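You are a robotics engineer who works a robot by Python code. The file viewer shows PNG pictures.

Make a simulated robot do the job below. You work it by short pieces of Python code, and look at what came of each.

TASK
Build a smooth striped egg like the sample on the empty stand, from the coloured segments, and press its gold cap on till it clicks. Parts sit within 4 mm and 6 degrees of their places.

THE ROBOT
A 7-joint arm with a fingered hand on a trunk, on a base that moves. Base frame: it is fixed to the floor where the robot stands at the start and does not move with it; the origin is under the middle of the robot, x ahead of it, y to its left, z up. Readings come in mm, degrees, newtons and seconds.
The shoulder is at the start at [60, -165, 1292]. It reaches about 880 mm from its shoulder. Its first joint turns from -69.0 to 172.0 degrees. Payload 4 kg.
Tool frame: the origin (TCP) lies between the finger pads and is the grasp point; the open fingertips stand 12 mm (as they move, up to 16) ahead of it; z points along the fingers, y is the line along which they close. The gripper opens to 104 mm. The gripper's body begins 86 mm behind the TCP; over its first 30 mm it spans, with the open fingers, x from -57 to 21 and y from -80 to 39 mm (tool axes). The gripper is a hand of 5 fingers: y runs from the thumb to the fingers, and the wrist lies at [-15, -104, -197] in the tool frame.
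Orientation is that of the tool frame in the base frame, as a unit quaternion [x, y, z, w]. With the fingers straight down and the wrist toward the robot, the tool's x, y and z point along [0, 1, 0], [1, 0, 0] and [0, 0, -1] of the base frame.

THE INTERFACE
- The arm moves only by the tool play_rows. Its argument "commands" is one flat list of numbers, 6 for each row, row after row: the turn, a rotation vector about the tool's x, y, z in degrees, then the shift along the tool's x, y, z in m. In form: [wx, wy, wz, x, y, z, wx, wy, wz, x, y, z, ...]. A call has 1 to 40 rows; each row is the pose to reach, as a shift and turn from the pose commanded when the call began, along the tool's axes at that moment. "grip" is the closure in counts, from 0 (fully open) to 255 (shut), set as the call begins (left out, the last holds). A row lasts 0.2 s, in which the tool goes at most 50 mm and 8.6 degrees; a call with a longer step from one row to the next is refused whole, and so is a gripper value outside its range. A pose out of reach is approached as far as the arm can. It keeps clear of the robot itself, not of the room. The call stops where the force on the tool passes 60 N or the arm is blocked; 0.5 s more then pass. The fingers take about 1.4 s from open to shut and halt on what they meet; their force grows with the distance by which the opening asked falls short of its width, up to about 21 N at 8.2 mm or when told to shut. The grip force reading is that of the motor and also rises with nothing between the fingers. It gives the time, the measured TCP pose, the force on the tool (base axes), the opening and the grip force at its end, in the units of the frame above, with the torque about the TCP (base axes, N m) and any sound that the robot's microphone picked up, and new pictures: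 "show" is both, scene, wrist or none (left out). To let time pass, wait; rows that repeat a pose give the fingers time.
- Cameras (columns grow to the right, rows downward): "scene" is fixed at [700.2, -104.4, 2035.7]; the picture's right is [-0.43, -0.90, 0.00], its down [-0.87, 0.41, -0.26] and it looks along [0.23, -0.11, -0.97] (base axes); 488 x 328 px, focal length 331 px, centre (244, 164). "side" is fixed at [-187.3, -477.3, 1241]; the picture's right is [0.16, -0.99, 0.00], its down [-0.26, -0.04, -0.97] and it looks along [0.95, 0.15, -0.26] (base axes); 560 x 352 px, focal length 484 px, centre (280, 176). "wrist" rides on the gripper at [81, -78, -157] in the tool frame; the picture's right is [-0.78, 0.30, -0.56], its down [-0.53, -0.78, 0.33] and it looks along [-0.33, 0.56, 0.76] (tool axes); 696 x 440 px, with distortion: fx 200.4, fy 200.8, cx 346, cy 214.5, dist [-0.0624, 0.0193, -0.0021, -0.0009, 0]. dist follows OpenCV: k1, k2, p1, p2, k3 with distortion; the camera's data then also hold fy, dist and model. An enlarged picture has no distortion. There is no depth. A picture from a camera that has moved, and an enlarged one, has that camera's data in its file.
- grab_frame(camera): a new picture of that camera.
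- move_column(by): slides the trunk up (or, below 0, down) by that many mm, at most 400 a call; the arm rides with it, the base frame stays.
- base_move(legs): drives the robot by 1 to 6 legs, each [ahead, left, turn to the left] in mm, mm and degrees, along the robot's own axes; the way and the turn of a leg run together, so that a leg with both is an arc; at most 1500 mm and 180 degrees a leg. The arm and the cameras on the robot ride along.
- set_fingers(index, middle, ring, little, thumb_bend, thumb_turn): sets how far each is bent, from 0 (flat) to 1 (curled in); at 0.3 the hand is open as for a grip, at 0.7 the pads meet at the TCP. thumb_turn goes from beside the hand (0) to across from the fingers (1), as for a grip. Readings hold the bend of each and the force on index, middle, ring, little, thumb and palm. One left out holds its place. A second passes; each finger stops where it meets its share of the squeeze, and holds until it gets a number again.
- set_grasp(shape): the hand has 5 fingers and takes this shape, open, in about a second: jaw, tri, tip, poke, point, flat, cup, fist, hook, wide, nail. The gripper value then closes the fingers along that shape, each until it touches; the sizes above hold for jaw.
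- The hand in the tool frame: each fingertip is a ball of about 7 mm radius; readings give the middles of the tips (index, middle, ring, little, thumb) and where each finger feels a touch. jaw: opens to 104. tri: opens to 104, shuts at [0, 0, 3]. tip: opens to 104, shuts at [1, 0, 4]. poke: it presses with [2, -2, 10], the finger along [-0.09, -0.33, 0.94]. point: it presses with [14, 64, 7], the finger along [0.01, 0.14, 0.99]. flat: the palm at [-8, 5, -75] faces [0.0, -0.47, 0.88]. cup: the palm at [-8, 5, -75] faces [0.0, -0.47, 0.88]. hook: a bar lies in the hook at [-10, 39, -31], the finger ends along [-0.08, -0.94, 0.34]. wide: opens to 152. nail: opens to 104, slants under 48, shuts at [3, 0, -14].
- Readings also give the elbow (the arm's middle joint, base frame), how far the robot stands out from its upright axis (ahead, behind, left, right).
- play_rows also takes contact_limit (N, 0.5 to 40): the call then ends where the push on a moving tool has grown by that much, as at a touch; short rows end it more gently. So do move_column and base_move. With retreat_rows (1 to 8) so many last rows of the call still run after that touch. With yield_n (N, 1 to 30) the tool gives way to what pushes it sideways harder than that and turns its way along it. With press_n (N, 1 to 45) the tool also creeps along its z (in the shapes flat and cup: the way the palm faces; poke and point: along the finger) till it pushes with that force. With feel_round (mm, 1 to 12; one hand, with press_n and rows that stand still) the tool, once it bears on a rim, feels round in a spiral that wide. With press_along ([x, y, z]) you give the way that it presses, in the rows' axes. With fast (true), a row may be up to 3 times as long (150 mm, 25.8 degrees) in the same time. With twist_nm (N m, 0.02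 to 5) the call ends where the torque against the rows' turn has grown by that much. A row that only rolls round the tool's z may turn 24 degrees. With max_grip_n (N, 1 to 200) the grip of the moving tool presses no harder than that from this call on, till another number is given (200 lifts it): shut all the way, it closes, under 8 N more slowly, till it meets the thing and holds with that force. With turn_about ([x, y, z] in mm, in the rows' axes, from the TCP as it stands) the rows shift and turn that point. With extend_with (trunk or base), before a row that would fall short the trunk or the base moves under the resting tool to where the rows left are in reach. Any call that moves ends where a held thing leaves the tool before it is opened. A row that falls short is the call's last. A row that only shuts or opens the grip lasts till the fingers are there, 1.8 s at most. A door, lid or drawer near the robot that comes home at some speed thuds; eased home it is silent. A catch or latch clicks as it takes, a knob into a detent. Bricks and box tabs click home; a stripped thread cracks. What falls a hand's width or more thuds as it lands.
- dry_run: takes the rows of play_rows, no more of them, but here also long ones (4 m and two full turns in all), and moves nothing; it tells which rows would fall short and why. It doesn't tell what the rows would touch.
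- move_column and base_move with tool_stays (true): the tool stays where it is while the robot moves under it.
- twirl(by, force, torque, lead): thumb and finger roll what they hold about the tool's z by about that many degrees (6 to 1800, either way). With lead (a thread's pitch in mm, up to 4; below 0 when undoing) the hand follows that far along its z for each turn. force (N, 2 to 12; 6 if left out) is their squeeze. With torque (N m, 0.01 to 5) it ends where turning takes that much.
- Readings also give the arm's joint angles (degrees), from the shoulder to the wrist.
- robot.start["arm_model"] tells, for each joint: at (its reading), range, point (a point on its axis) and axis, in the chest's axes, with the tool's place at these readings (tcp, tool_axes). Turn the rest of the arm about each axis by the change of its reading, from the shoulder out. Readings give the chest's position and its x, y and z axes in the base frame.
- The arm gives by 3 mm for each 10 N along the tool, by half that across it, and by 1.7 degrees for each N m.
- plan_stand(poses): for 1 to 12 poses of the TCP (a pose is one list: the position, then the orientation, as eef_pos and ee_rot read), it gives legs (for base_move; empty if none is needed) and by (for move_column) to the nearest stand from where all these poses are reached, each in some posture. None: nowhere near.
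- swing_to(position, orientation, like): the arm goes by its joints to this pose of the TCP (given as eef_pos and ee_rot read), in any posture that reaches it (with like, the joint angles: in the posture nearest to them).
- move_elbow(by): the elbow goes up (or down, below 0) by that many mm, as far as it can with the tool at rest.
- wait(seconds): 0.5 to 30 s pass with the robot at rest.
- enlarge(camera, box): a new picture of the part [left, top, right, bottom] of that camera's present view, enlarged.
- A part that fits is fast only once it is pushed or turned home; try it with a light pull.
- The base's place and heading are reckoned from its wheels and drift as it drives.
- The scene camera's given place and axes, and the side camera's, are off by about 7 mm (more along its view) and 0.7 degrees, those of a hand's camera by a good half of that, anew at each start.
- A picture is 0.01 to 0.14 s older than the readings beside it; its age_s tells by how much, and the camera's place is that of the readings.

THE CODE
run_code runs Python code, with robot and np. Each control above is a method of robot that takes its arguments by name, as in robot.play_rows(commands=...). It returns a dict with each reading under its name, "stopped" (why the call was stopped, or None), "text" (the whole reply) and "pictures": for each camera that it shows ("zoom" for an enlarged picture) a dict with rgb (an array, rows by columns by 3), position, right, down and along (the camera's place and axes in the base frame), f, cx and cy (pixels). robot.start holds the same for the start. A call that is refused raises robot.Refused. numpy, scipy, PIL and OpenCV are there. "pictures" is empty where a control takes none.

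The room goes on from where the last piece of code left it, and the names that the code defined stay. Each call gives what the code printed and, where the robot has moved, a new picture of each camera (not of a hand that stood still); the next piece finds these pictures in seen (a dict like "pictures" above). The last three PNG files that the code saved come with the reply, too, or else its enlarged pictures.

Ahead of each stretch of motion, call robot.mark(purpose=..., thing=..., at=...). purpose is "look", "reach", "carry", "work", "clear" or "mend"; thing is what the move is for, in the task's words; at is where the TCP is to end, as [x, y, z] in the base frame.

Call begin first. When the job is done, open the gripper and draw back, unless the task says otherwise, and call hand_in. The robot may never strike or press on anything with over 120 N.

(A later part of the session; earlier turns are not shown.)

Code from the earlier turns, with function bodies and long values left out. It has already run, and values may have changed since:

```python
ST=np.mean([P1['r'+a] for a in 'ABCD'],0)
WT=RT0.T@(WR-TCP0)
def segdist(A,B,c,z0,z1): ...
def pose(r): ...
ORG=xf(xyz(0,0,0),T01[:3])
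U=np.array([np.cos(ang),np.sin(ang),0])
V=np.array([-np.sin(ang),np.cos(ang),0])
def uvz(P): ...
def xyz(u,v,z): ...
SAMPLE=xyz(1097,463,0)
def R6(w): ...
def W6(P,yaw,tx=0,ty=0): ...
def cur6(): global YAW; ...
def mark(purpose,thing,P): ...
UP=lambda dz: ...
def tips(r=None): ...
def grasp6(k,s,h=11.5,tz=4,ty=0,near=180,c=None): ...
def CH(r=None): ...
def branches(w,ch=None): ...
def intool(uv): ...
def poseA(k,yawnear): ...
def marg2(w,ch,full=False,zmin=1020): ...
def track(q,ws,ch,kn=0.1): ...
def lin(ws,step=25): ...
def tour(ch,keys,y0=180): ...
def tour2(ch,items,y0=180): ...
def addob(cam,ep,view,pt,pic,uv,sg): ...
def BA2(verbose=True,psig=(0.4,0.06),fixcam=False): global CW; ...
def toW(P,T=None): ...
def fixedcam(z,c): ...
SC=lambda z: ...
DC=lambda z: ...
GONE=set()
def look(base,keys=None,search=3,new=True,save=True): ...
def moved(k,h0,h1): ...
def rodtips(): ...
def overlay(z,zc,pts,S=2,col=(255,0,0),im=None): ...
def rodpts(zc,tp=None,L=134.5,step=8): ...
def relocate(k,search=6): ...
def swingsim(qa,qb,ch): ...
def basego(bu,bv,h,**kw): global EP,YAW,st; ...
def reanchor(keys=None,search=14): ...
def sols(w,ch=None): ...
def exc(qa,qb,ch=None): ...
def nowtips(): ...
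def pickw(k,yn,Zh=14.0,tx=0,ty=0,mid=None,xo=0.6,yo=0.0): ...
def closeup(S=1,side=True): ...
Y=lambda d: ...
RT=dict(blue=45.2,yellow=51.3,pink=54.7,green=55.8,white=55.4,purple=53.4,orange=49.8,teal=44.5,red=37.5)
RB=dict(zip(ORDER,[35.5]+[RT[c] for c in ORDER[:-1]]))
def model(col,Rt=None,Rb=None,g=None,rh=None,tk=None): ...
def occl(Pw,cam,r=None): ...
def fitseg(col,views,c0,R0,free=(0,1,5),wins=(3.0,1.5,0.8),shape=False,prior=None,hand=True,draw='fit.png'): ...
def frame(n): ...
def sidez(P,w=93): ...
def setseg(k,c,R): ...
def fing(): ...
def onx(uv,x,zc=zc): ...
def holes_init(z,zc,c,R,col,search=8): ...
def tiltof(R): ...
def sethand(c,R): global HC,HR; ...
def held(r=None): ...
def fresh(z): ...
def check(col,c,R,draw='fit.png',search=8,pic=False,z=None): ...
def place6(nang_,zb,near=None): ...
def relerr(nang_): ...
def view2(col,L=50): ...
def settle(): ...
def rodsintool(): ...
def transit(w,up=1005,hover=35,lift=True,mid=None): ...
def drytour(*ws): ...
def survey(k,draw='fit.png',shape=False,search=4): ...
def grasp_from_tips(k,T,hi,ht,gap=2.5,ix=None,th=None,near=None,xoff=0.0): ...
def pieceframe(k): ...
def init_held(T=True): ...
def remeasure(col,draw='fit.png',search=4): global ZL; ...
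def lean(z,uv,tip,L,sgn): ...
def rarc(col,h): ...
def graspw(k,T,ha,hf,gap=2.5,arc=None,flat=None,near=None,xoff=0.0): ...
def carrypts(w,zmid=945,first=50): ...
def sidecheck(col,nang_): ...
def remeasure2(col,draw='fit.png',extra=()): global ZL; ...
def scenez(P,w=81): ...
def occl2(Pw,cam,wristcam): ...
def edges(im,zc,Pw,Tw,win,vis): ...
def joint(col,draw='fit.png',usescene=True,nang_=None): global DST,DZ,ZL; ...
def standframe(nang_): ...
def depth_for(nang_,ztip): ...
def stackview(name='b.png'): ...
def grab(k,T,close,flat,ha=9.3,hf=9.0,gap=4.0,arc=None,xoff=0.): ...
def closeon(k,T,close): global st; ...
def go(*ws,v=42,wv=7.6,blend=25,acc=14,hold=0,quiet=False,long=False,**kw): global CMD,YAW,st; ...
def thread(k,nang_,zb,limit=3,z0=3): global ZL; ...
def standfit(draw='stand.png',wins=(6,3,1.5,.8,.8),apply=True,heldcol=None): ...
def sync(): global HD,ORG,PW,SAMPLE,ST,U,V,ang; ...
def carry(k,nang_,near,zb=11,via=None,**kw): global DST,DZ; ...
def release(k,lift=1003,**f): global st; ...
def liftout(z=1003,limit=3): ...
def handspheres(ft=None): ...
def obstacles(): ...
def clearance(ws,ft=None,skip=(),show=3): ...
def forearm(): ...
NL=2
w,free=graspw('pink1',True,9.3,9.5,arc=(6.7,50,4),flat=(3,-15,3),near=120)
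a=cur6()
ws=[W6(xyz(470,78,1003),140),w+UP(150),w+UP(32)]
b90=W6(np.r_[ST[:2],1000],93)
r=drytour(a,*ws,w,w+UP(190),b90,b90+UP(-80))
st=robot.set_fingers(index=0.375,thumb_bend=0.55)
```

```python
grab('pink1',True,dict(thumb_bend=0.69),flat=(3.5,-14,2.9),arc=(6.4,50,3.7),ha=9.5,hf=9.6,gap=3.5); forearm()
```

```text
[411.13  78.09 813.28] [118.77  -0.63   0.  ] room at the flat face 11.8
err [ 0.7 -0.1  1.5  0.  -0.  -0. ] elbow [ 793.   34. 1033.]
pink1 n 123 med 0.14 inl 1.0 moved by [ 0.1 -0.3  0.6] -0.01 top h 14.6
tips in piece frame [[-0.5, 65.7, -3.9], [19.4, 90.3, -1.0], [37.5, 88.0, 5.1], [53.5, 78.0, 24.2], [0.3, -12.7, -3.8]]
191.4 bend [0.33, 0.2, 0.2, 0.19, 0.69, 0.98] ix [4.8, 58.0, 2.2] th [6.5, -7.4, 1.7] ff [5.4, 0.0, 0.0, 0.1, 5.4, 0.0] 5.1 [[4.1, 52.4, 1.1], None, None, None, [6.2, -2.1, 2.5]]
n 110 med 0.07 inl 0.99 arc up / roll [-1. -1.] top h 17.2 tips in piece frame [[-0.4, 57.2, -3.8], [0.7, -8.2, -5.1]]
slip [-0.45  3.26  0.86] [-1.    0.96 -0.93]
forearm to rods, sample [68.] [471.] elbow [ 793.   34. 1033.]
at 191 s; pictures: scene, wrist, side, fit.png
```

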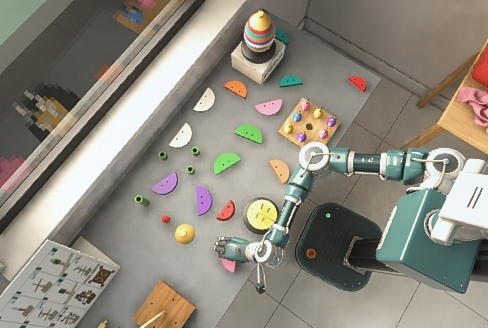

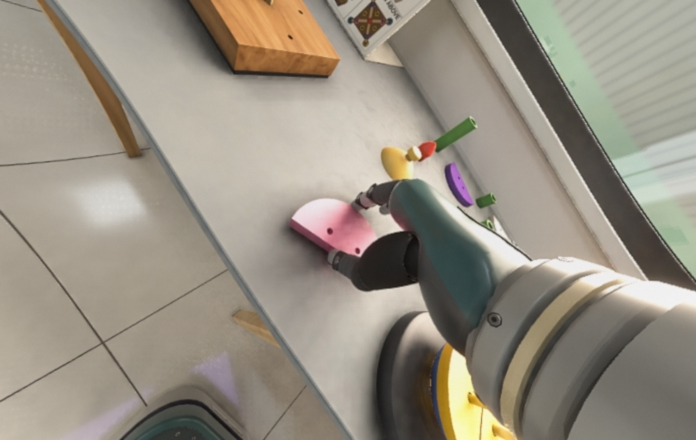

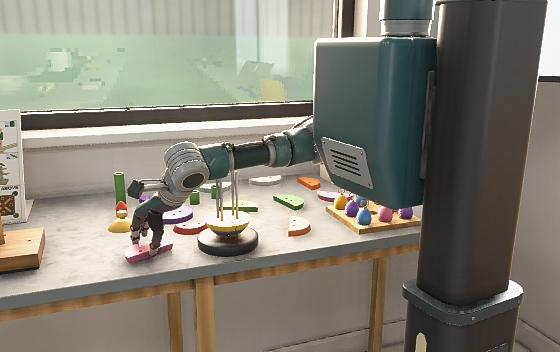

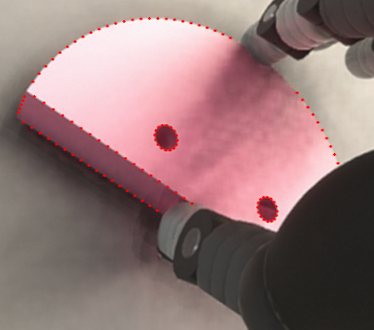

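```python
carry('pink1',90,93,via=[W6(xyz(420,78,950),113),W6(xyz(465,78,1015),105)],first=80)
```

```text
every row is in reach
t 195.2 stopped None uvz [578.35  83.48 994.6 ] yaw/tilt [98.4  -1.63 -0.99] F [-1.2, -0.3, -0.1] T [-0.04, -0.02, 0.0] w 50.0 ff [4.8, 0.0, 0.0, 0.1, 5.0, 0.0] q [ 94.  10. -91. 116.  56. -99. 103.] elbow [ 909.   85. 1197.]
    ['mean force: [0.14, -0.13, -0.36]', 'touch: [[5.7, 52.2, 0.6], -, -, -, [5.5, -2.3, 2.7]]', "joints allow a turn about the tool's z of: [100.0, -250.0]"]
195.2 bend [0.33, 0.2, 0.2, 0.19, 0.68, 0.98] ix [6.1, 57.1, 2.5] th [5.8, -7.6, 2.0] ff [4.8, 0.0, 0.0, 0.1, 5.0, 0.0] 4.9 [[5.7, 52.2, 0.6], None, None, None, [5.5, -2.3, 2.7]]
pts [113, 132, 60] 183 inl 0.99 arm offset [-0.55 -1.41  0.07] sd [0.2  0.05 0.24] slip [ 0.09 -1.1   0.2 ] [-0.77  0.36  1.28]
rel. to stand (chord, n, underside over tips) [-1.93 -2.44 10.08] rot [-0.77  0.35  1.33]
at 195 s; pictures: scene, wrist, side, fit.png
```

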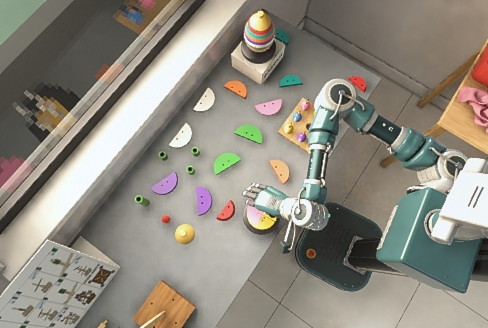

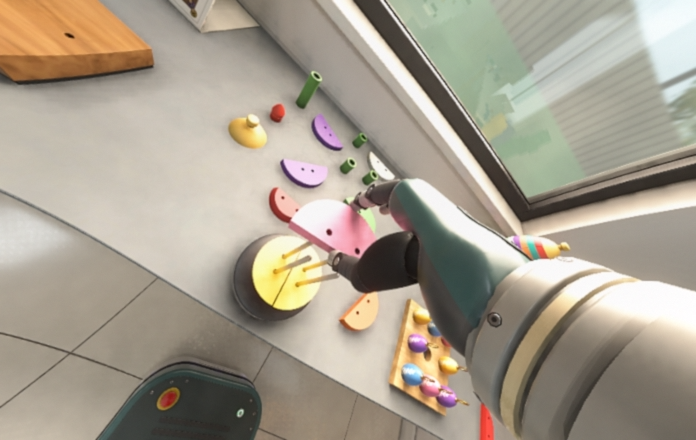

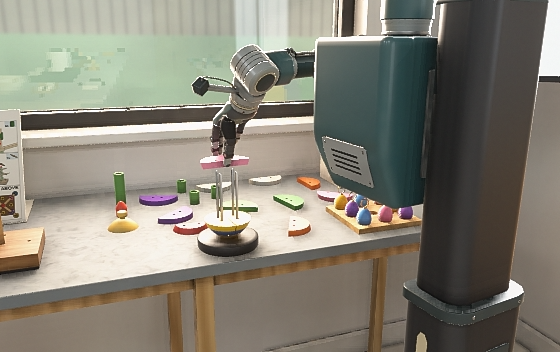

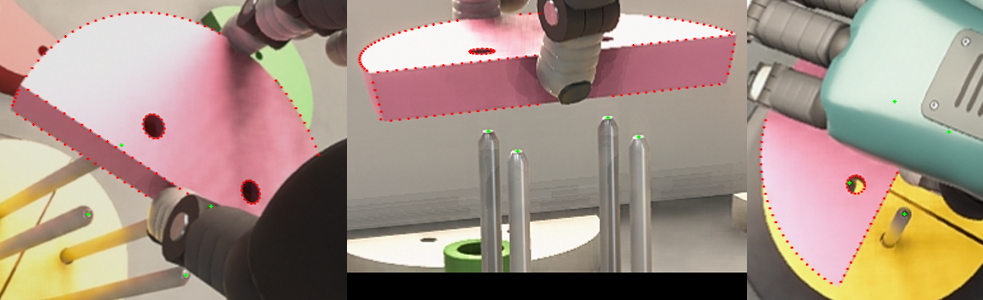

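```python
zb=depth_for(90,-64); print(zb)
thread('pink1',90,zb)
assert not st['stopped']
release('pink1',index=0.26,thumb_bend=0.385)
```

```text
-73.64704936281467
t 199.1 stopped None uvz [579.23  88.04 910.3 ] yaw/tilt [97.22 -2.56 -1.28] F [-1.2, 0.4, -0.3] T [0.0, 0.0, 0.0] w 50.0 ff [5.0, 0.1, 0.0, 0.0, 4.9, 0.0] q [  88.    9. -100.  115.   46.  -95.  108.] elbow [ 896.   87. 1155.]
    ['touch: [[6.2, 52.0, 0.2], -, -, -, [6.3, -1.5, 2.1]]', "joints allow a turn about the tool's z of: [80.0, -250.0]"]
199.1 bend [0.33, 0.2, 0.2, 0.19, 0.68, 0.98] ix [6.1, 57.1, 2.5] th [5.8, -7.6, 2.0] ff [5.0, 0.1, 0.0, 0.0, 4.9, 0.0] 5.6 [[6.2, 52.0, 0.2], None, None, None, [6.3, -1.5, 2.1]]
rel. to stand (chord, n, underside over tips) [  0.34   0.86 -73.28] rot [0.13 0.26 0.06]
rod tips in tool [[24.0, 14.0, -62.0], [24.0, -10.0, -63.0], [-12.0, 13.0, -62.0], [-12.0, -11.0, -63.0]]
200.0 bend [0.26, 0.2, 0.2, 0.19, 0.35, 0.98] ix [6.1, 64.8, 0.0] th [1.3, -49.0, 3.8] ff [0.0, 0.0, 0.0, 0.0, 0.0, 0.0] 0.1 None
[] [0.4, 0.0, 0.3]
at 200 s; pictures: scene, wrist, side, b.png
```

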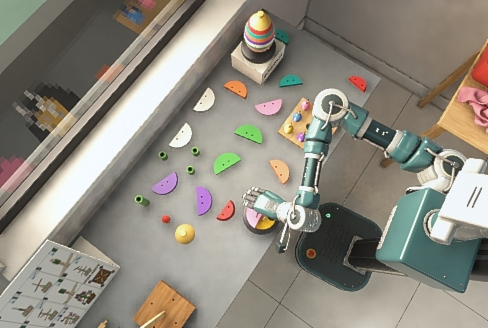

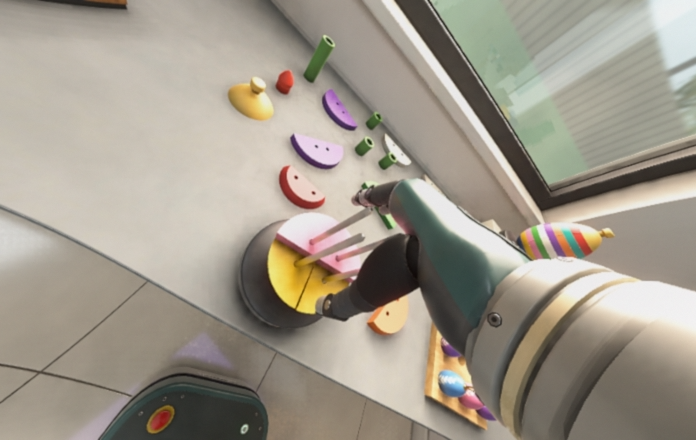

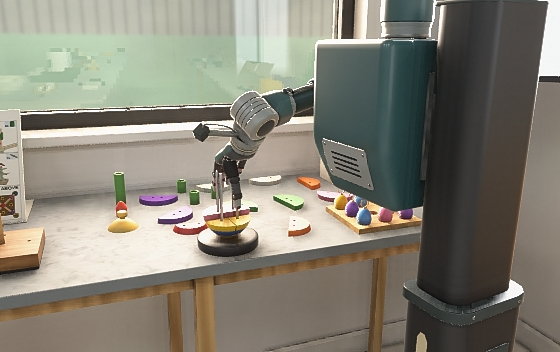

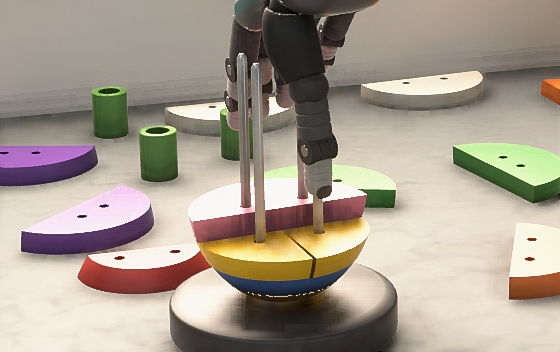

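```python
def approach(k,T,near,arc,flat,pre,via,hover=32,ha=9.3,hf=9.3,backyaw=None,fast=True,ft=None,lift=1003,skip=()):
    global st
    w,free=graspw(k,T,ha,hf,arc=arc,flat=flat,near=near,gap=3.5); print(uvz(w[:3]),w[3:]); settle()
    a=cur6(); a[2]=max(lift,a[2]); ws=[*via,w+UP(100),w+UP(hover)]
    assert clearance([a,*ws,w],ft=ft,skip=skip)>6
    b=W6(np.r_[ST[:2],1000],backyaw); r=drytour(a,*ws,w,w+UP(100),*via[::-1],b,b+UP(-70)); assert 'every row' in r['text']
    if a[2]-cur6()[2]>3: go(a,v=30 if fast else 5,acc=8,quiet=True,**({} if fast else dict(contact_limit=3))); assert not st['stopped']
    mark('reach',k[:-1]+' segment',w); st=robot.set_fingers(**pre)
    go(*ws,blend=28,long=True); settle(); forearm(); fing(); survey(k,shape=True); standfit(draw=None)
approach('pink2',False,50,(1.3,-49,3.5),(6,15,4),dict(index=0.535),[W6(xyz(680,150,1003),82),W6(xyz(890,270,950),55)],backyaw=92)
```

```text
[954.92 306.2  813.81] [46.74 -0.45  0.  ]
clearance [('rods', 24), ('box', 28), ('tray', 45)]
every row is in reach
t 207.1 stopped None uvz [953.66 304.81 847.7 ] yaw/tilt [46.69 -0.64  0.08] F [-0.1, 0.2, 0.1] T [0.02, -0.03, 0.03] w 64.0 ff [0.0, 0.0, 0.0, 0.1, 0.1, 0.0] q [ 80.  49. -98.  92.  45. -82. 104.] elbow [1120.   14. 1136.]
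    ["joints allow a turn about the tool's z of: [110.0, -70.0]"]
forearm to rods, sample [327.] [265.] elbow [1120.   14. 1136.]
207.1 bend [0.53, 0.2, 0.2, 0.19, 0.39, 0.97] ix [6.1, 29.7, 3.9] th [1.2, -50.3, 2.8] ff [0.0, 0.0, 0.0, 0.1, 0.1, 0.0] 0.1 None
shape [-0.05  0.  ] z -0.06
pink2 n 104 med 0.16 inl 0.98 moved by [ 1.1 -1.2 -0.2] -0.0 top h 13.8
stand moved (u,v,deg) [0.02 0.04 0.17] sd [0.09 0.05 0.17] pts [342, 203] inl 0.86
at 207 s; pictures: scene, wrist, side, fit.png
```

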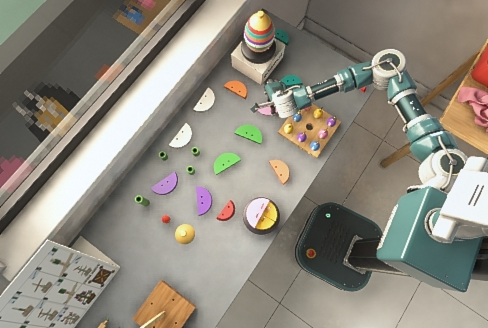

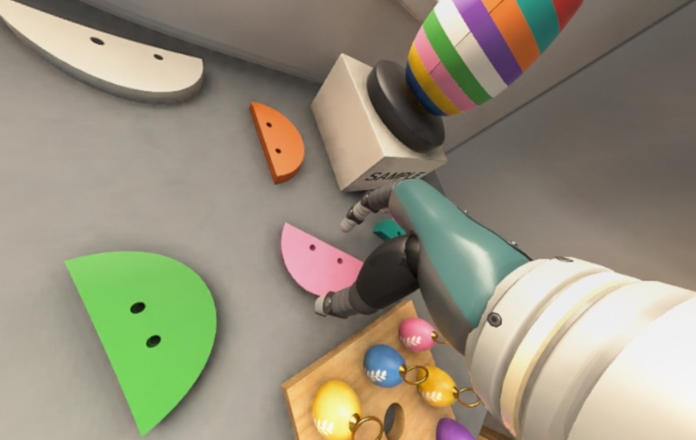

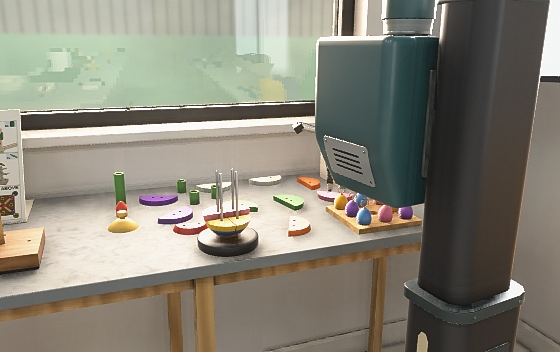

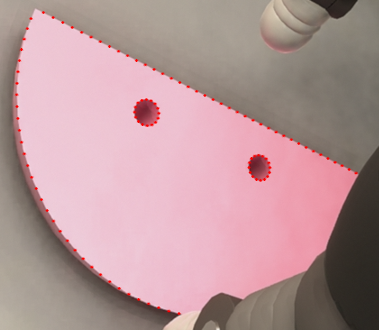

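```python
grab('pink2',False,dict(index=0.70),flat=(6.3,15,3.8),gap=4.0)
```

```text
[955.58 306.66 813.27] [46.47 -0.61  0.  ] room at the flat face 7.7
err [0.6 0.4 0.2 0.2 0.1 0. ] elbow [1113.   13. 1120.]
pink2 n 94 med 0.15 inl 0.99 moved by [ 1.6 -0.6 -1. ] -0.03 top h 13.0
tips in piece frame [[-0.4, -13.4, -3.7], [-21.3, -57.6, -0.8], [-39.3, -54.8, 5.3], [-55.1, -44.4, 24.4], [0.6, 66.8, -3.3]]
210.0 bend [0.66, 0.2, 0.2, 0.19, 0.38, 0.97] ix [5.5, 10.6, 4.9] th [1.2, -55.5, 1.6] ff [2.6, 0.0, 0.1, 0.1, 2.5, 0.1] 2.6 [[6.1, 5.6, 4.9], None, None, None, [1.6, -48.4, 2.4]]
n 87 med 0.1 inl 1.0 arc up / roll [-0.7  0.6] top h 14.2 tips in piece frame [[0.6, -2.0, -6.2], [0.8, 64.2, -2.8]]
slip [-0.68 -2.9   0.85] [-0.68 -0.63  0.11]
at 210 s; pictures: scene, wrist, side, fit.png
```

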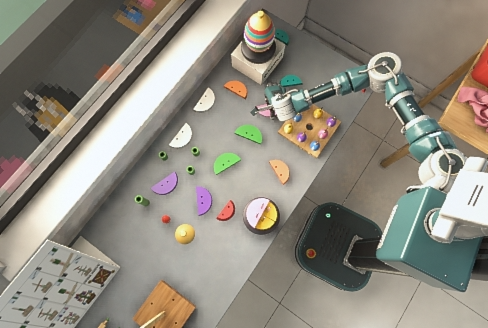

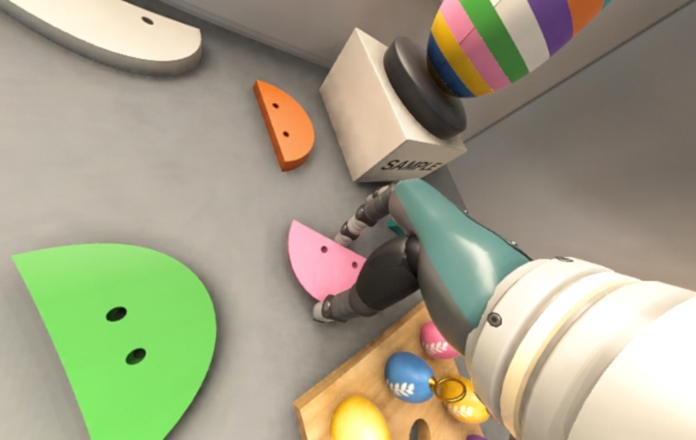

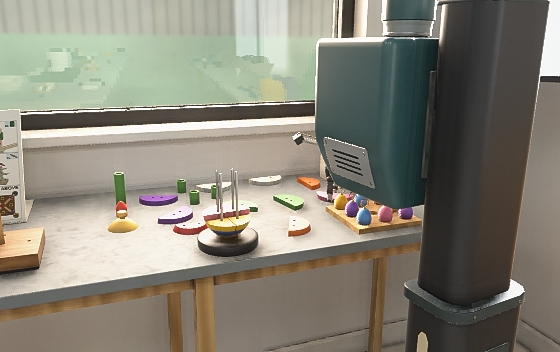

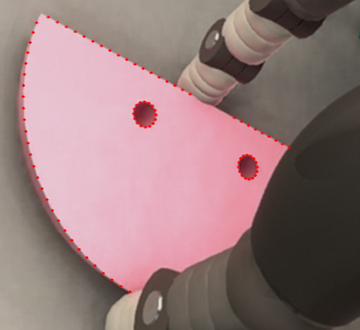

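```python
carry('pink2',-90,92,via=[W6(xyz(900,275,945),55),W6(xyz(700,150,1015),82)],first=70)
```

```text
every row is in reach
t 215.1 stopped None uvz [577.33  76.46 995.3 ] yaw/tilt [92.19 -0.03 -0.77] F [-0.5, 0.1, -0.6] T [0.02, -0.01, 0.02] w 50.3 ff [4.2, 0.1, 0.0, 0.0, 4.1, 0.0] q [ 98.   8. -93. 115.  62. -99. 110.] elbow [ 891.   82. 1218.]
    ['mean force: [0.06, -0.25, -0.46]', 'touch: [[5.4, 6.5, 5.0], -, -, -, [1.3, -46.4, 2.3]]', "joints allow a turn about the tool's z of: [80.0, -260.0]"]
215.1 bend [0.65, 0.2, 0.2, 0.19, 0.37, 0.97] ix [6.7, 11.8, 4.5] th [2.6, -54.6, 2.9] ff [4.2, 0.1, 0.0, 0.0, 4.1, 0.0] 4.4 [[5.4, 6.5, 5.0], None, None, None, [1.3, -46.4, 2.3]]
pts [87, 138, 56] 12 inl 0.99 arm offset [ 0.45 -0.62 -0.59] sd [0.19 0.1  0.31] slip [ 0.01 -1.13 -0.68] [-0.97 -0.56 -1.46]
rel. to stand (chord, n, underside over tips) [ 0.72 -0.44  8.76] rot [-1.03 -0.54 -1.4 ]
at 215 s; pictures: scene, wrist, side, fit.png
```

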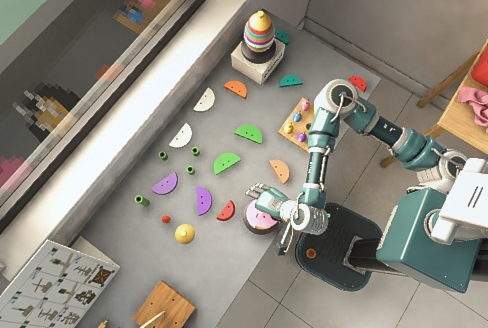

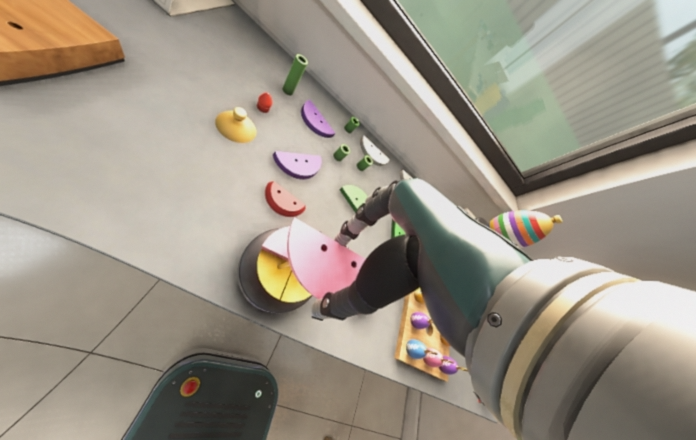

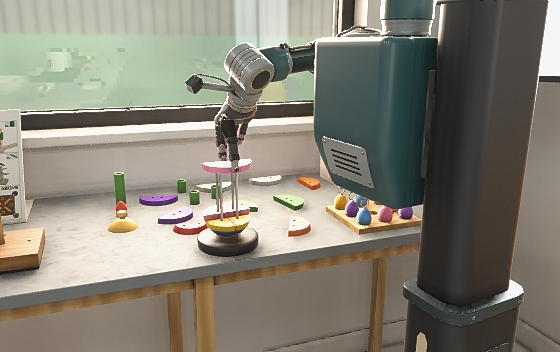

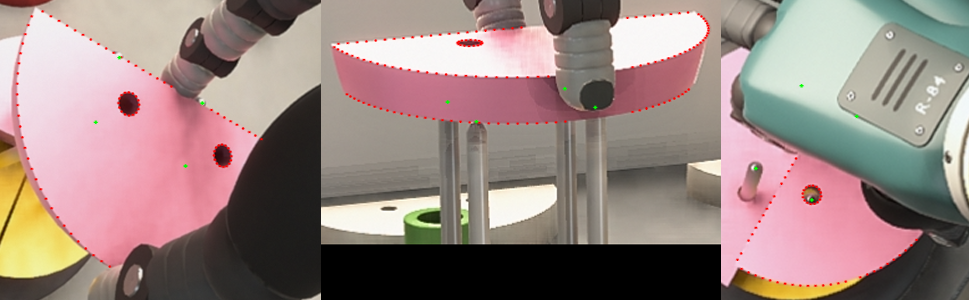

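```python
zb=depth_for(-90,-64); print(zb)
thread('pink2',-90,zb)
assert not st['stopped']
release('pink2',index=0.52,thumb_bend=0.31)
```

```text
-76.74671869839817
t 219.1 stopped None uvz [578.28  77.3  910.6 ] yaw/tilt [93.53  1.09 -1.37] F [-0.8, 0.5, -1.0] T [0.0, -0.02, -0.01] w 50.3 ff [4.2, 0.0, 0.1, 0.0, 4.0, 0.0] q [  91.    8. -101.  114.   53.  -94.  112.] elbow [ 887.   86. 1175.]
    ['touch: [[6.0, 6.4, 4.3], -, -, -, [1.8, -48.3, 1.9]]', "joints allow a turn about the tool's z of: [80.0, -260.0]"]
219.1 bend [0.65, 0.2, 0.2, 0.19, 0.37, 0.97] ix [6.7, 11.8, 4.5] th [2.6, -54.6, 2.9] ff [4.2, 0.0, 0.1, 0.0, 4.0, 0.0] 4.4 [[6.0, 6.4, 4.3], None, None, None, [1.8, -48.3, 1.9]]
rel. to stand (chord, n, underside over tips) [  0.45  -0.03 -77.21] rot [ 0.07 -0.01 -0.19]
rod tips in tool [[21.0, 20.0, -65.0], [20.0, -4.0, -65.0], [-15.0, 21.0, -64.0], [-16.0, -3.0, -64.0]]
220.2 bend [0.52, 0.2, 0.2, 0.19, 0.3, 0.97] ix [6.2, 29.7, 4.5] th [0.9, -58.6, 1.6] ff [0.0, 0.0, 0.0, 0.0, 0.0, 0.0] 0.1 None
[] [0.4, -0.2, -0.1]
at 220 s; pictures: scene, wrist, side, b.png
```

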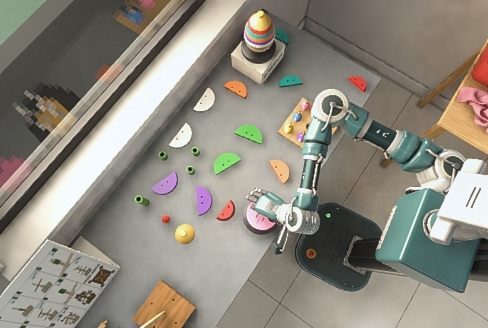

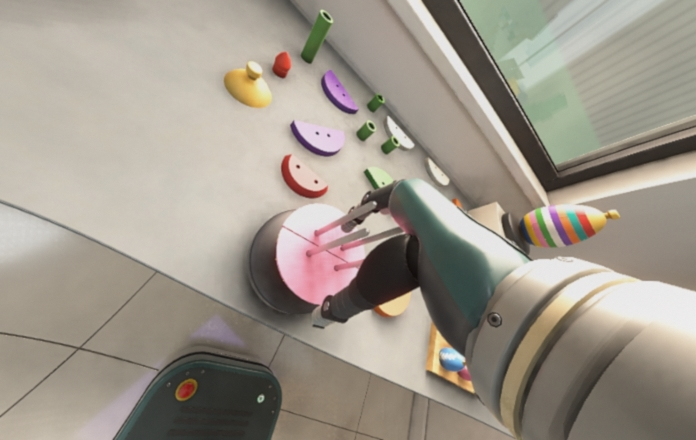

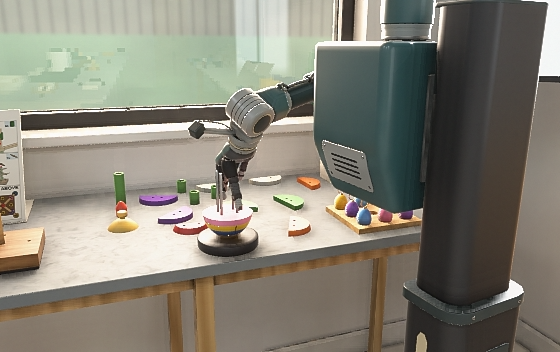

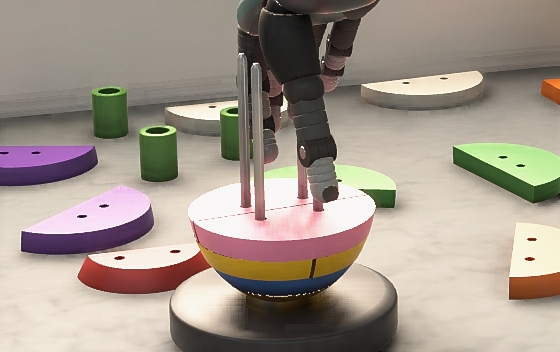

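```python
NL=3
approach('green2',False,185,(1.3,-50,3),(6,16,4),dict(thumb_bend=0.385),[W6(xyz(680,180,1003),130)],backyaw=183)
```

```text
[804.73 308.54 813.69] [187.85  -0.87   0.  ]
clearance [('rods', 18), ('trayeggs', 83), ('tray', 91)]
every row is in reach
t 227.5 stopped None uvz [804.38 309.85 849.2 ] yaw/tilt [187.81  -0.65  -0.22] F [0.0, 0.2, -0.7] T [0.0, -0.02, 0.03] w 65.2 ff [0.1, 0.0, 0.0, 0.1, 0.0, 0.1] q [ 75.  34. -82.  56. 117. -70. -77.] elbow [1045.   47. 1095.]
    ["joints allow a turn about the tool's z of: [230.0, -30.0]"]
forearm to rods, sample [396.] [168.] elbow [1045.   47. 1095.]
227.5 bend [0.52, 0.2, 0.2, 0.19, 0.4, 0.97] ix [6.2, 29.7, 4.5] th [1.8, -49.8, 3.2] ff [0.1, 0.0, 0.0, 0.1, 0.0, 0.1] 0.1 None
shape [ 0.08 -0.41] z 0.67
green2 n 120 med 0.13 inl 0.93 moved by [-1.5 -2.   0.9] -0.0 top h 14.9
stand moved (u,v,deg) [ 0.02 -0.03 -0.17] sd [0.09 0.05 0.18] pts [282, 179] inl 0.87
at 227 s; pictures: scene, wrist, side, fit.png
```

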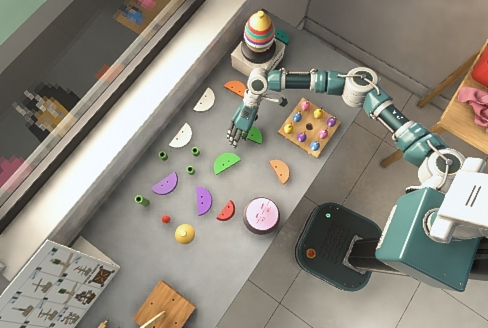

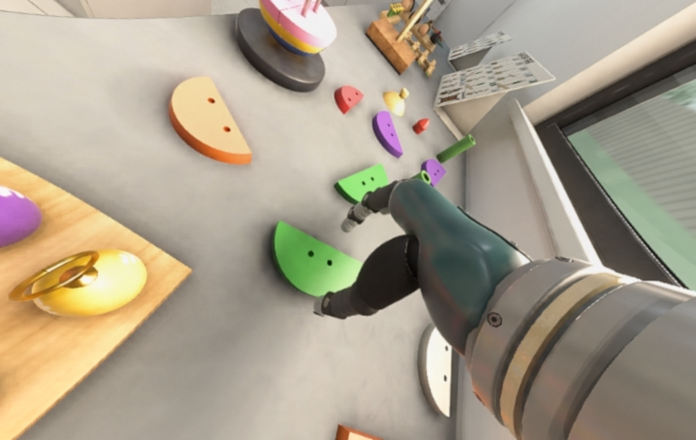

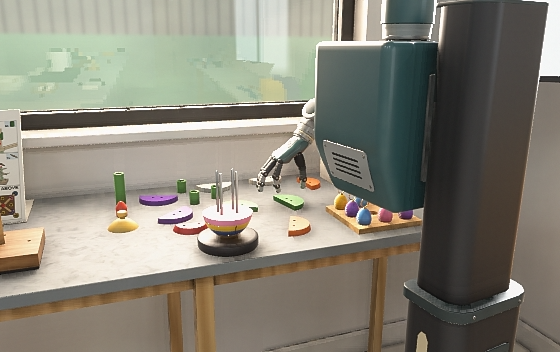

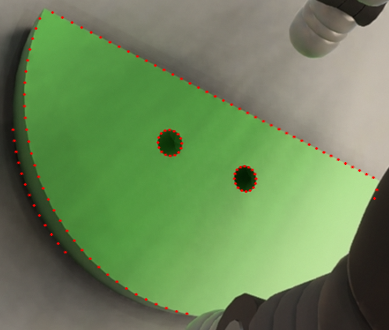

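```python
grab('green2',False,dict(index=0.695),flat=(6.3,16,4.2),gap=4.0)
c,R=held(); assert min(st['finger forces'][0],st['finger forces'][4])>2 and np.abs(tiltof(R)).max()<5
carry('green2',0,183,via=[W6(xyz(770,270,950),187),W6(xyz(680,170,1015),184)],first=70)
```

```text
[805.35 309.02 813.66] [188.01  -0.61   0.  ] room at the flat face 6.1
err [-1.2 -1.5 -0.7 -0.2  0.1  0.4] elbow [1034.   50. 1079.]
green2 n 114 med 0.19 inl 0.99 moved by [-2.  -2.8  0.4] -0.06 top h 14.4
tips in piece frame [[-2.5, -13.2, -6.3], [-23.4, -57.5, -3.0], [-41.5, -54.8, 3.0], [-57.4, -44.4, 22.0], [-1.3, 66.4, -5.7]]
230.0 bend [0.62, 0.2, 0.2, 0.19, 0.41, 0.97] ix [6.4, 13.8, 6.7] th [2.2, -53.6, 2.7] ff [2.8, 0.1, 0.0, 0.0, 2.7, 0.0] 3.2 [[6.3, 9.1, 6.6], None, None, None, [1.9, -45.5, -0.1]]
n 104 med 0.15 inl 0.99 arc up / roll [-0.4 -0.7] top h 14.2 tips in piece frame [[-0.7, -1.5, -8.2], [-0.6, 66.0, -4.3]]
slip [ 0.77 -3.44  2.46] [-0.4   0.66  0.13]
every row is in reach
t 233.8 stopped None uvz [582.89  93.44 996.  ] yaw/tilt [182.41  -0.22   0.77] F [0.3, 0.0, -1.1] T [0.02, -0.01, -0.03] w 51.5 ff [5.1, 0.1, 0.0, 0.1, 5.0, 0.0] q [ 94.  27. -89. 106.  98. -55.  -7.] elbow [1004.   75. 1183.]
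    ['mean force: [-0.12, 0.1, -0.54]', 'touch: [[7.6, 11.5, 6.7], -, -, -, [2.8, -44.0, 1.9]]', "joints allow a turn about the tool's z of: [200.0, -160.0]"]
233.8 bend [0.6, 0.2, 0.2, 0.19, 0.34, 0.96] ix [6.5, 15.6, 7.1] th [3.0, -50.9, 2.8] ff [5.1, 0.1, 0.0, 0.1, 5.0, 0.0] 5.5 [[7.6, 11.5, 6.7], None, None, None, [2.8, -44.0, 1.9]]
pts [103, 150, 36] 0 inl 0.97 arm offset [-0.83 -2.33 -0.54] sd [0.2  0.17 0.32] slip [ 0.38 -1.63 -1.58] [ 0.14 -0.77 -0.16]
rel. to stand (chord, n, underside over tips) [-2.68 -1.37  9.4 ] rot [ 0.09 -0.77  0.01]
at 234 s; pictures: scene, wrist, side, fit.png
```

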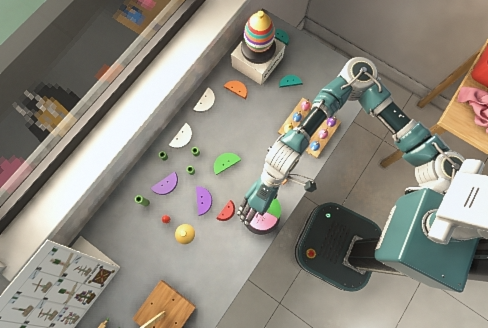

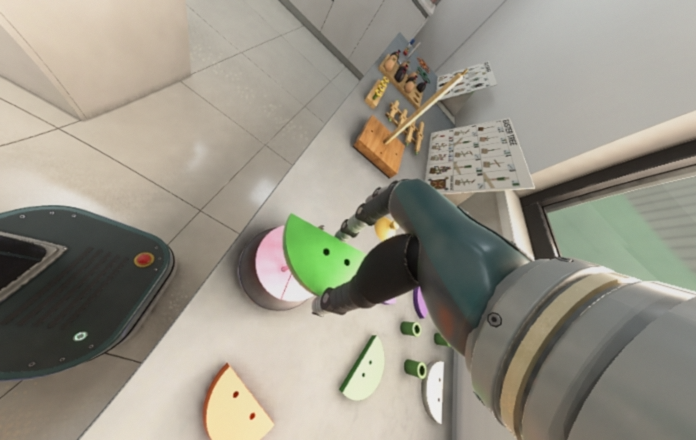

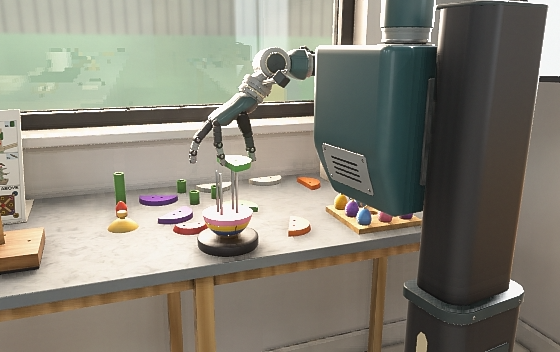

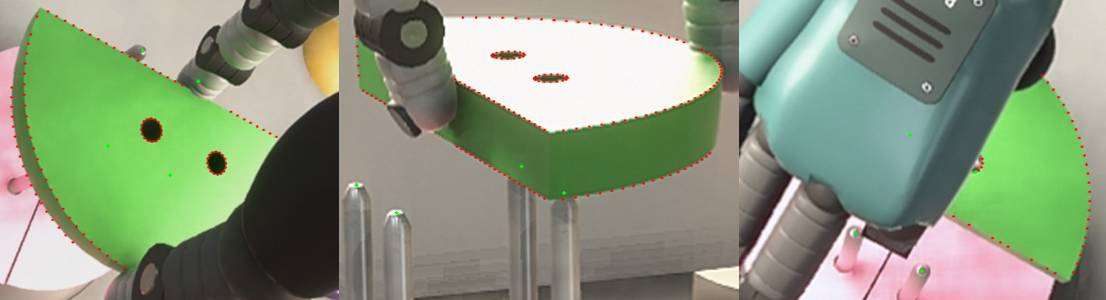

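```python
def align(k,nang_,z0=3.5):
    go(place6(nang_,z0),v=6,wv=2.5,acc=5,hold=2,quiet=True); settle(); joint(k[:-1],nang_=nang_,draw=None)
def laterr(nang_):
    c,R=held(); cs,Rs=standframe(nang_); return np.linalg.norm((c-cs)[:2])
align('green2',0); assert laterr(0)<2
zb=max(depth_for(0,-60),-90); print(zb)
thread('green2',0,zb,limit=2.5,z0=2)
```

```text
pts [103, 151, 34] 5 inl 0.96 arm offset [-2.09 -1.91  0.41] sd [0.18 0.17 0.32] slip [ 0.01 -0.01 -0.03] [-0.01 -0.08  0.04]
rel. to stand (chord, n, underside over tips) [0.18 0.13 3.46] rot [ 0.22 -0.14 -0.03]
-74.04896072813119
t 238.3 stopped None uvz [585.59  91.32 914.3 ] yaw/tilt [182.3   -0.47  -0.02] F [2.1, 0.1, 0.1] T [0.0, 0.16, -0.06] w 51.5 ff [7.2, 0.1, 0.1, 0.0, 5.0, 0.0] q [ 86.  28. -95. 106.  89. -47.  -6.] elbow [1005.   73. 1142.]
    ['touch: [[7.4, 10.8, 7.6], -, -, -, [3.4, -45.0, 2.1]]', "joints allow a turn about the tool's z of: [160.0, -170.0]"]
238.3 bend [0.6, 0.2, 0.2, 0.19, 0.34, 0.96] ix [6.5, 15.6, 7.1] th [3.0, -50.9, 2.8] ff [7.2, 0.1, 0.1, 0.0, 5.0, 0.0] 5.8 [[7.4, 10.8, 7.6], None, None, None, [3.4, -45.0, 2.1]]
rel. to stand (chord, n, underside over tips) [ -0.98   1.02 -72.77] rot [-0.24  0.14 -0.12]
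rod tips in tool [[-2.0, 34.0, -58.0], [22.0, 33.0, -58.0], [-4.0, -2.0, -58.0], [19.0, -3.0, -58.0]]
at 238 s; pictures: scene, wrist, side, b.png
```

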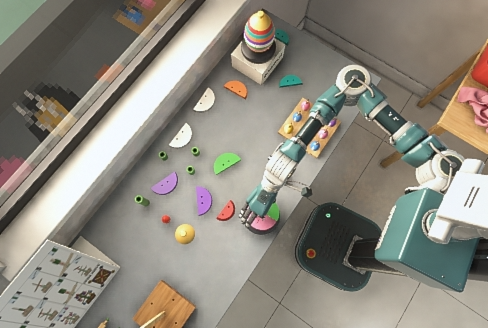

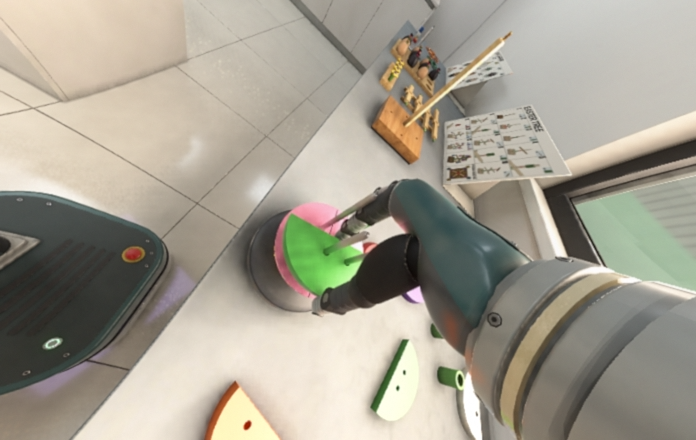

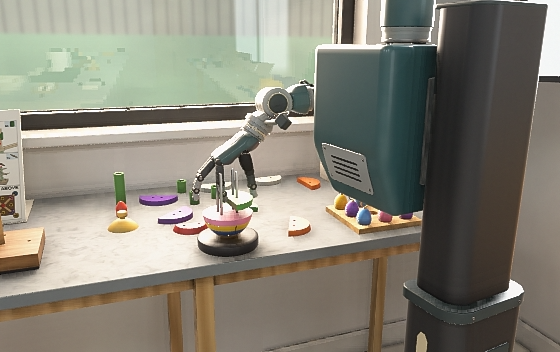

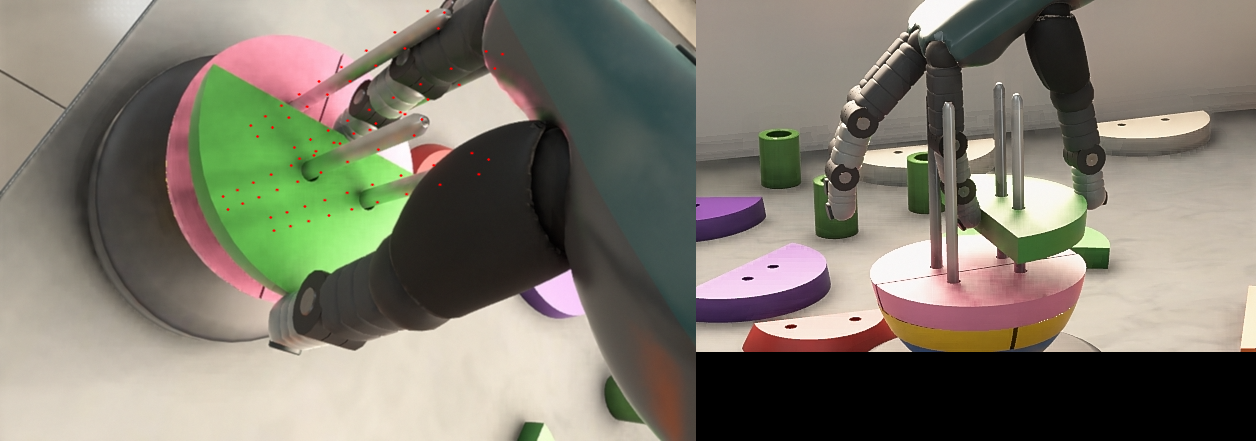

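```python
release('green2',index=0.59,thumb_bend=0.30)
approach('green1',True,70,(6.4,50,3.7),(3.5,-15,3),dict(index=0.375,thumb_bend=0.545),[W6(xyz(620,190,1003),125)],backyaw=186,fast=False)
```

```text
239.6 bend [0.63, 0.2, 0.2, 0.19, 0.35, 0.97] ix [8.4, 13.1, 5.8] th [2.3, -57.0, 2.0] ff [1.4, 0.1, 0.1, 0.0, 0.0, 0.0] 0.6 [[18.4, 28.1, -52.2], None, None, None, None]
[] [1.3, 1.8, -0.5]
[662.79 305.8  813.09] [64.95 -0.62  0.  ]
clearance [('rods', 17), ('tc', 74), ('egg', 85)]
every row is in reach
t 250.4 stopped None uvz [661.28 305.95 846.7 ] yaw/tilt [65.03 -0.49 -0.02] F [0.5, 0.4, 1.2] T [0.0, 0.03, 0.02] w 65.0 ff [0.0, 0.0, 0.1, 0.0, 0.0, 0.0] q [  87.   12. -106.   75.   54.  -81.  106.] elbow [ 914.   88. 1135.]
    ["joints allow a turn about the tool's z of: [60.0, -140.0]"]
forearm to rods, sample [123.] [369.] elbow [ 914.   88. 1135.]
250.4 bend [0.37, 0.2, 0.2, 0.19, 0.58, 0.97] ix [6.2, 50.0, 4.3] th [5.5, -30.9, 2.9] ff [0.0, 0.0, 0.1, 0.0, 0.0, 0.0] 0.1 None
shape [0.11 0.21] z 1.58
green1 n 127 med 0.21 inl 0.99 moved by [ 0.1 -0.   2. ] -0.02 top h 16.0
stand moved (u,v,deg) [-0.13 -0.6   0.44] sd [0.1  0.07 0.23] pts [288, 172] inl 0.82
at 250 s; pictures: scene, wrist, side, b.png, fit.png
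```

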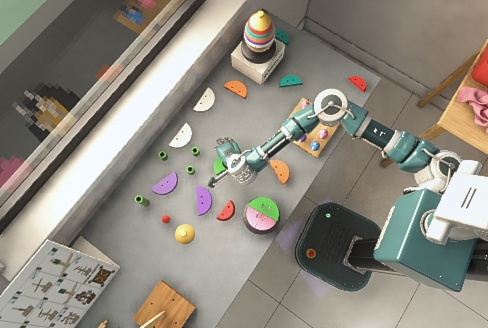

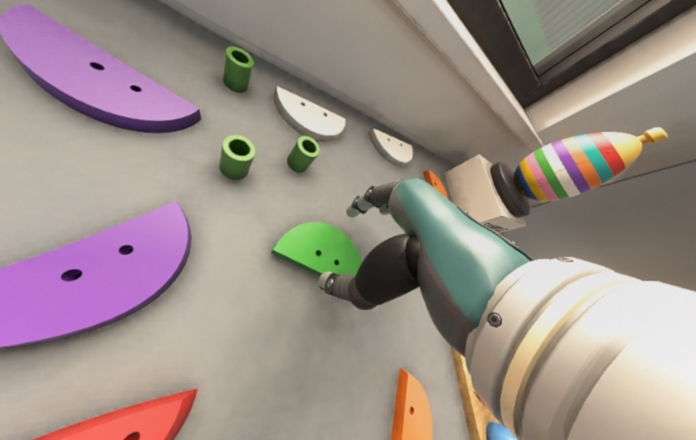

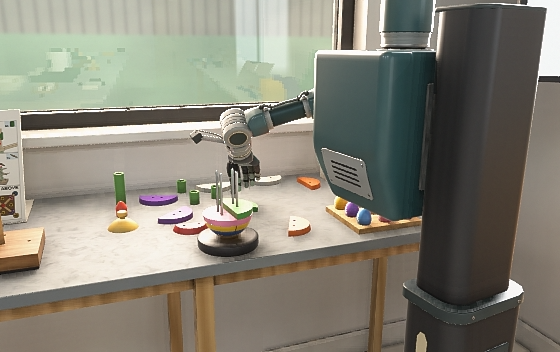

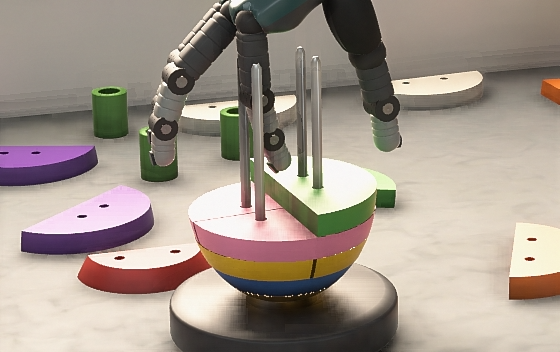

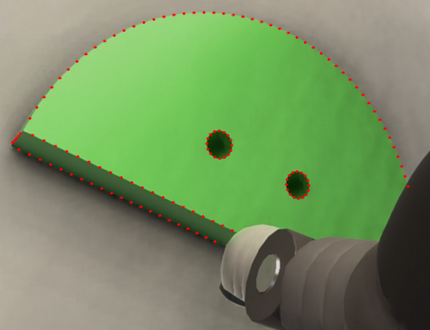

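```python
RT['green']=55.9; RB['white']=55.9; print(st['chest position'])
grab('green1',True,dict(thumb_bend=0.685),flat=(4.5,-16,2.9),ha=9.5,hf=9.6,gap=3.5)
c,R=held(); assert min(st['finger forces'][0],st['finger forces'][4])>2 and np.abs(tiltof(R)).max()<5
carry('green1',180,186,via=[W6(xyz(655,280,950),85),W6(xyz(610,190,1015),150)],first=70)
```

```text
[532.9, -586.4, 1159.6]
[663.54 305.65 813.44] [66.03 -1.13  0.  ] room at the flat face 7.8
err [ 0.1 -1.4 -1.2 -0.1  0.2 -0. ] elbow [ 911.   84. 1122.]
green1 n 126 med 0.19 inl 0.98 moved by [ 0.6 -1.4  0.1] -0.02 top h 14.1
tips in piece frame [[-0.1, 65.9, -6.0], [18.3, 90.7, -2.7], [36.4, 88.8, 3.4], [52.7, 78.9, 22.5], [-1.5, -15.0, -5.9]]
252.9 bend [0.34, 0.2, 0.2, 0.19, 0.67, 0.98] ix [6.5, 55.6, 3.8] th [5.9, -10.3, 3.3] ff [8.3, 0.0, 0.1, 0.1, 8.2, 0.0] 8.8 [[5.8, 51.0, 0.2], None, None, None, [6.3, -4.8, 3.7]]
n 110 med 0.09 inl 0.96 arc up / roll [-1.1 -0.2] top h 15.8 tips in piece frame [[-1.2, 58.4, -6.3], [-1.4, -7.5, -8.0]]
slip [1.36 2.65 3.61] [-1.07  0.16  0.17]
every row is in reach
t 258.0 stopped None uvz [569.98  89.19 993.4 ] yaw/tilt [185.63  -2.03  -0.05] F [0.4, -1.1, 0.4] T [-0.02, 0.01, -0.01] w 50.5 ff [7.9, 0.0, 0.0, 0.0, 8.0, 0.0] q [ 93.  26. -89. 105. 100. -53. -10.] elbow [ 996.   80. 1173.]
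    ['mean force: [0.35, -0.14, -0.68]', 'touch: [[6.2, 49.9, 0.2], -, -, -, [5.5, -5.1, 2.1]]', "joints allow a turn about the tool's z of: [200.0, -160.0]"]
258.0 bend [0.34, 0.2, 0.2, 0.19, 0.67, 0.98] ix [6.7, 55.6, 2.6] th [5.3, -11.5, 2.0] ff [7.9, 0.0, 0.0, 0.0, 8.0, 0.0] 7.7 [[6.2, 49.9, 0.2], None, None, None, [5.5, -5.1, 2.1]]
pts [111, 136, 38] 148 inl 0.98 arm offset [-1.58 -1.6   0.53] sd [0.08 0.23 0.27] slip [ 0.63 -0.48  0.06] [-0.31 -0.35  0.64]
rel. to stand (chord, n, underside over tips) [ 3.95 -1.21  9.69] rot [-0.23 -0.09  0.46]
at 258 s; pictures: scene, wrist, side, fit.png
```

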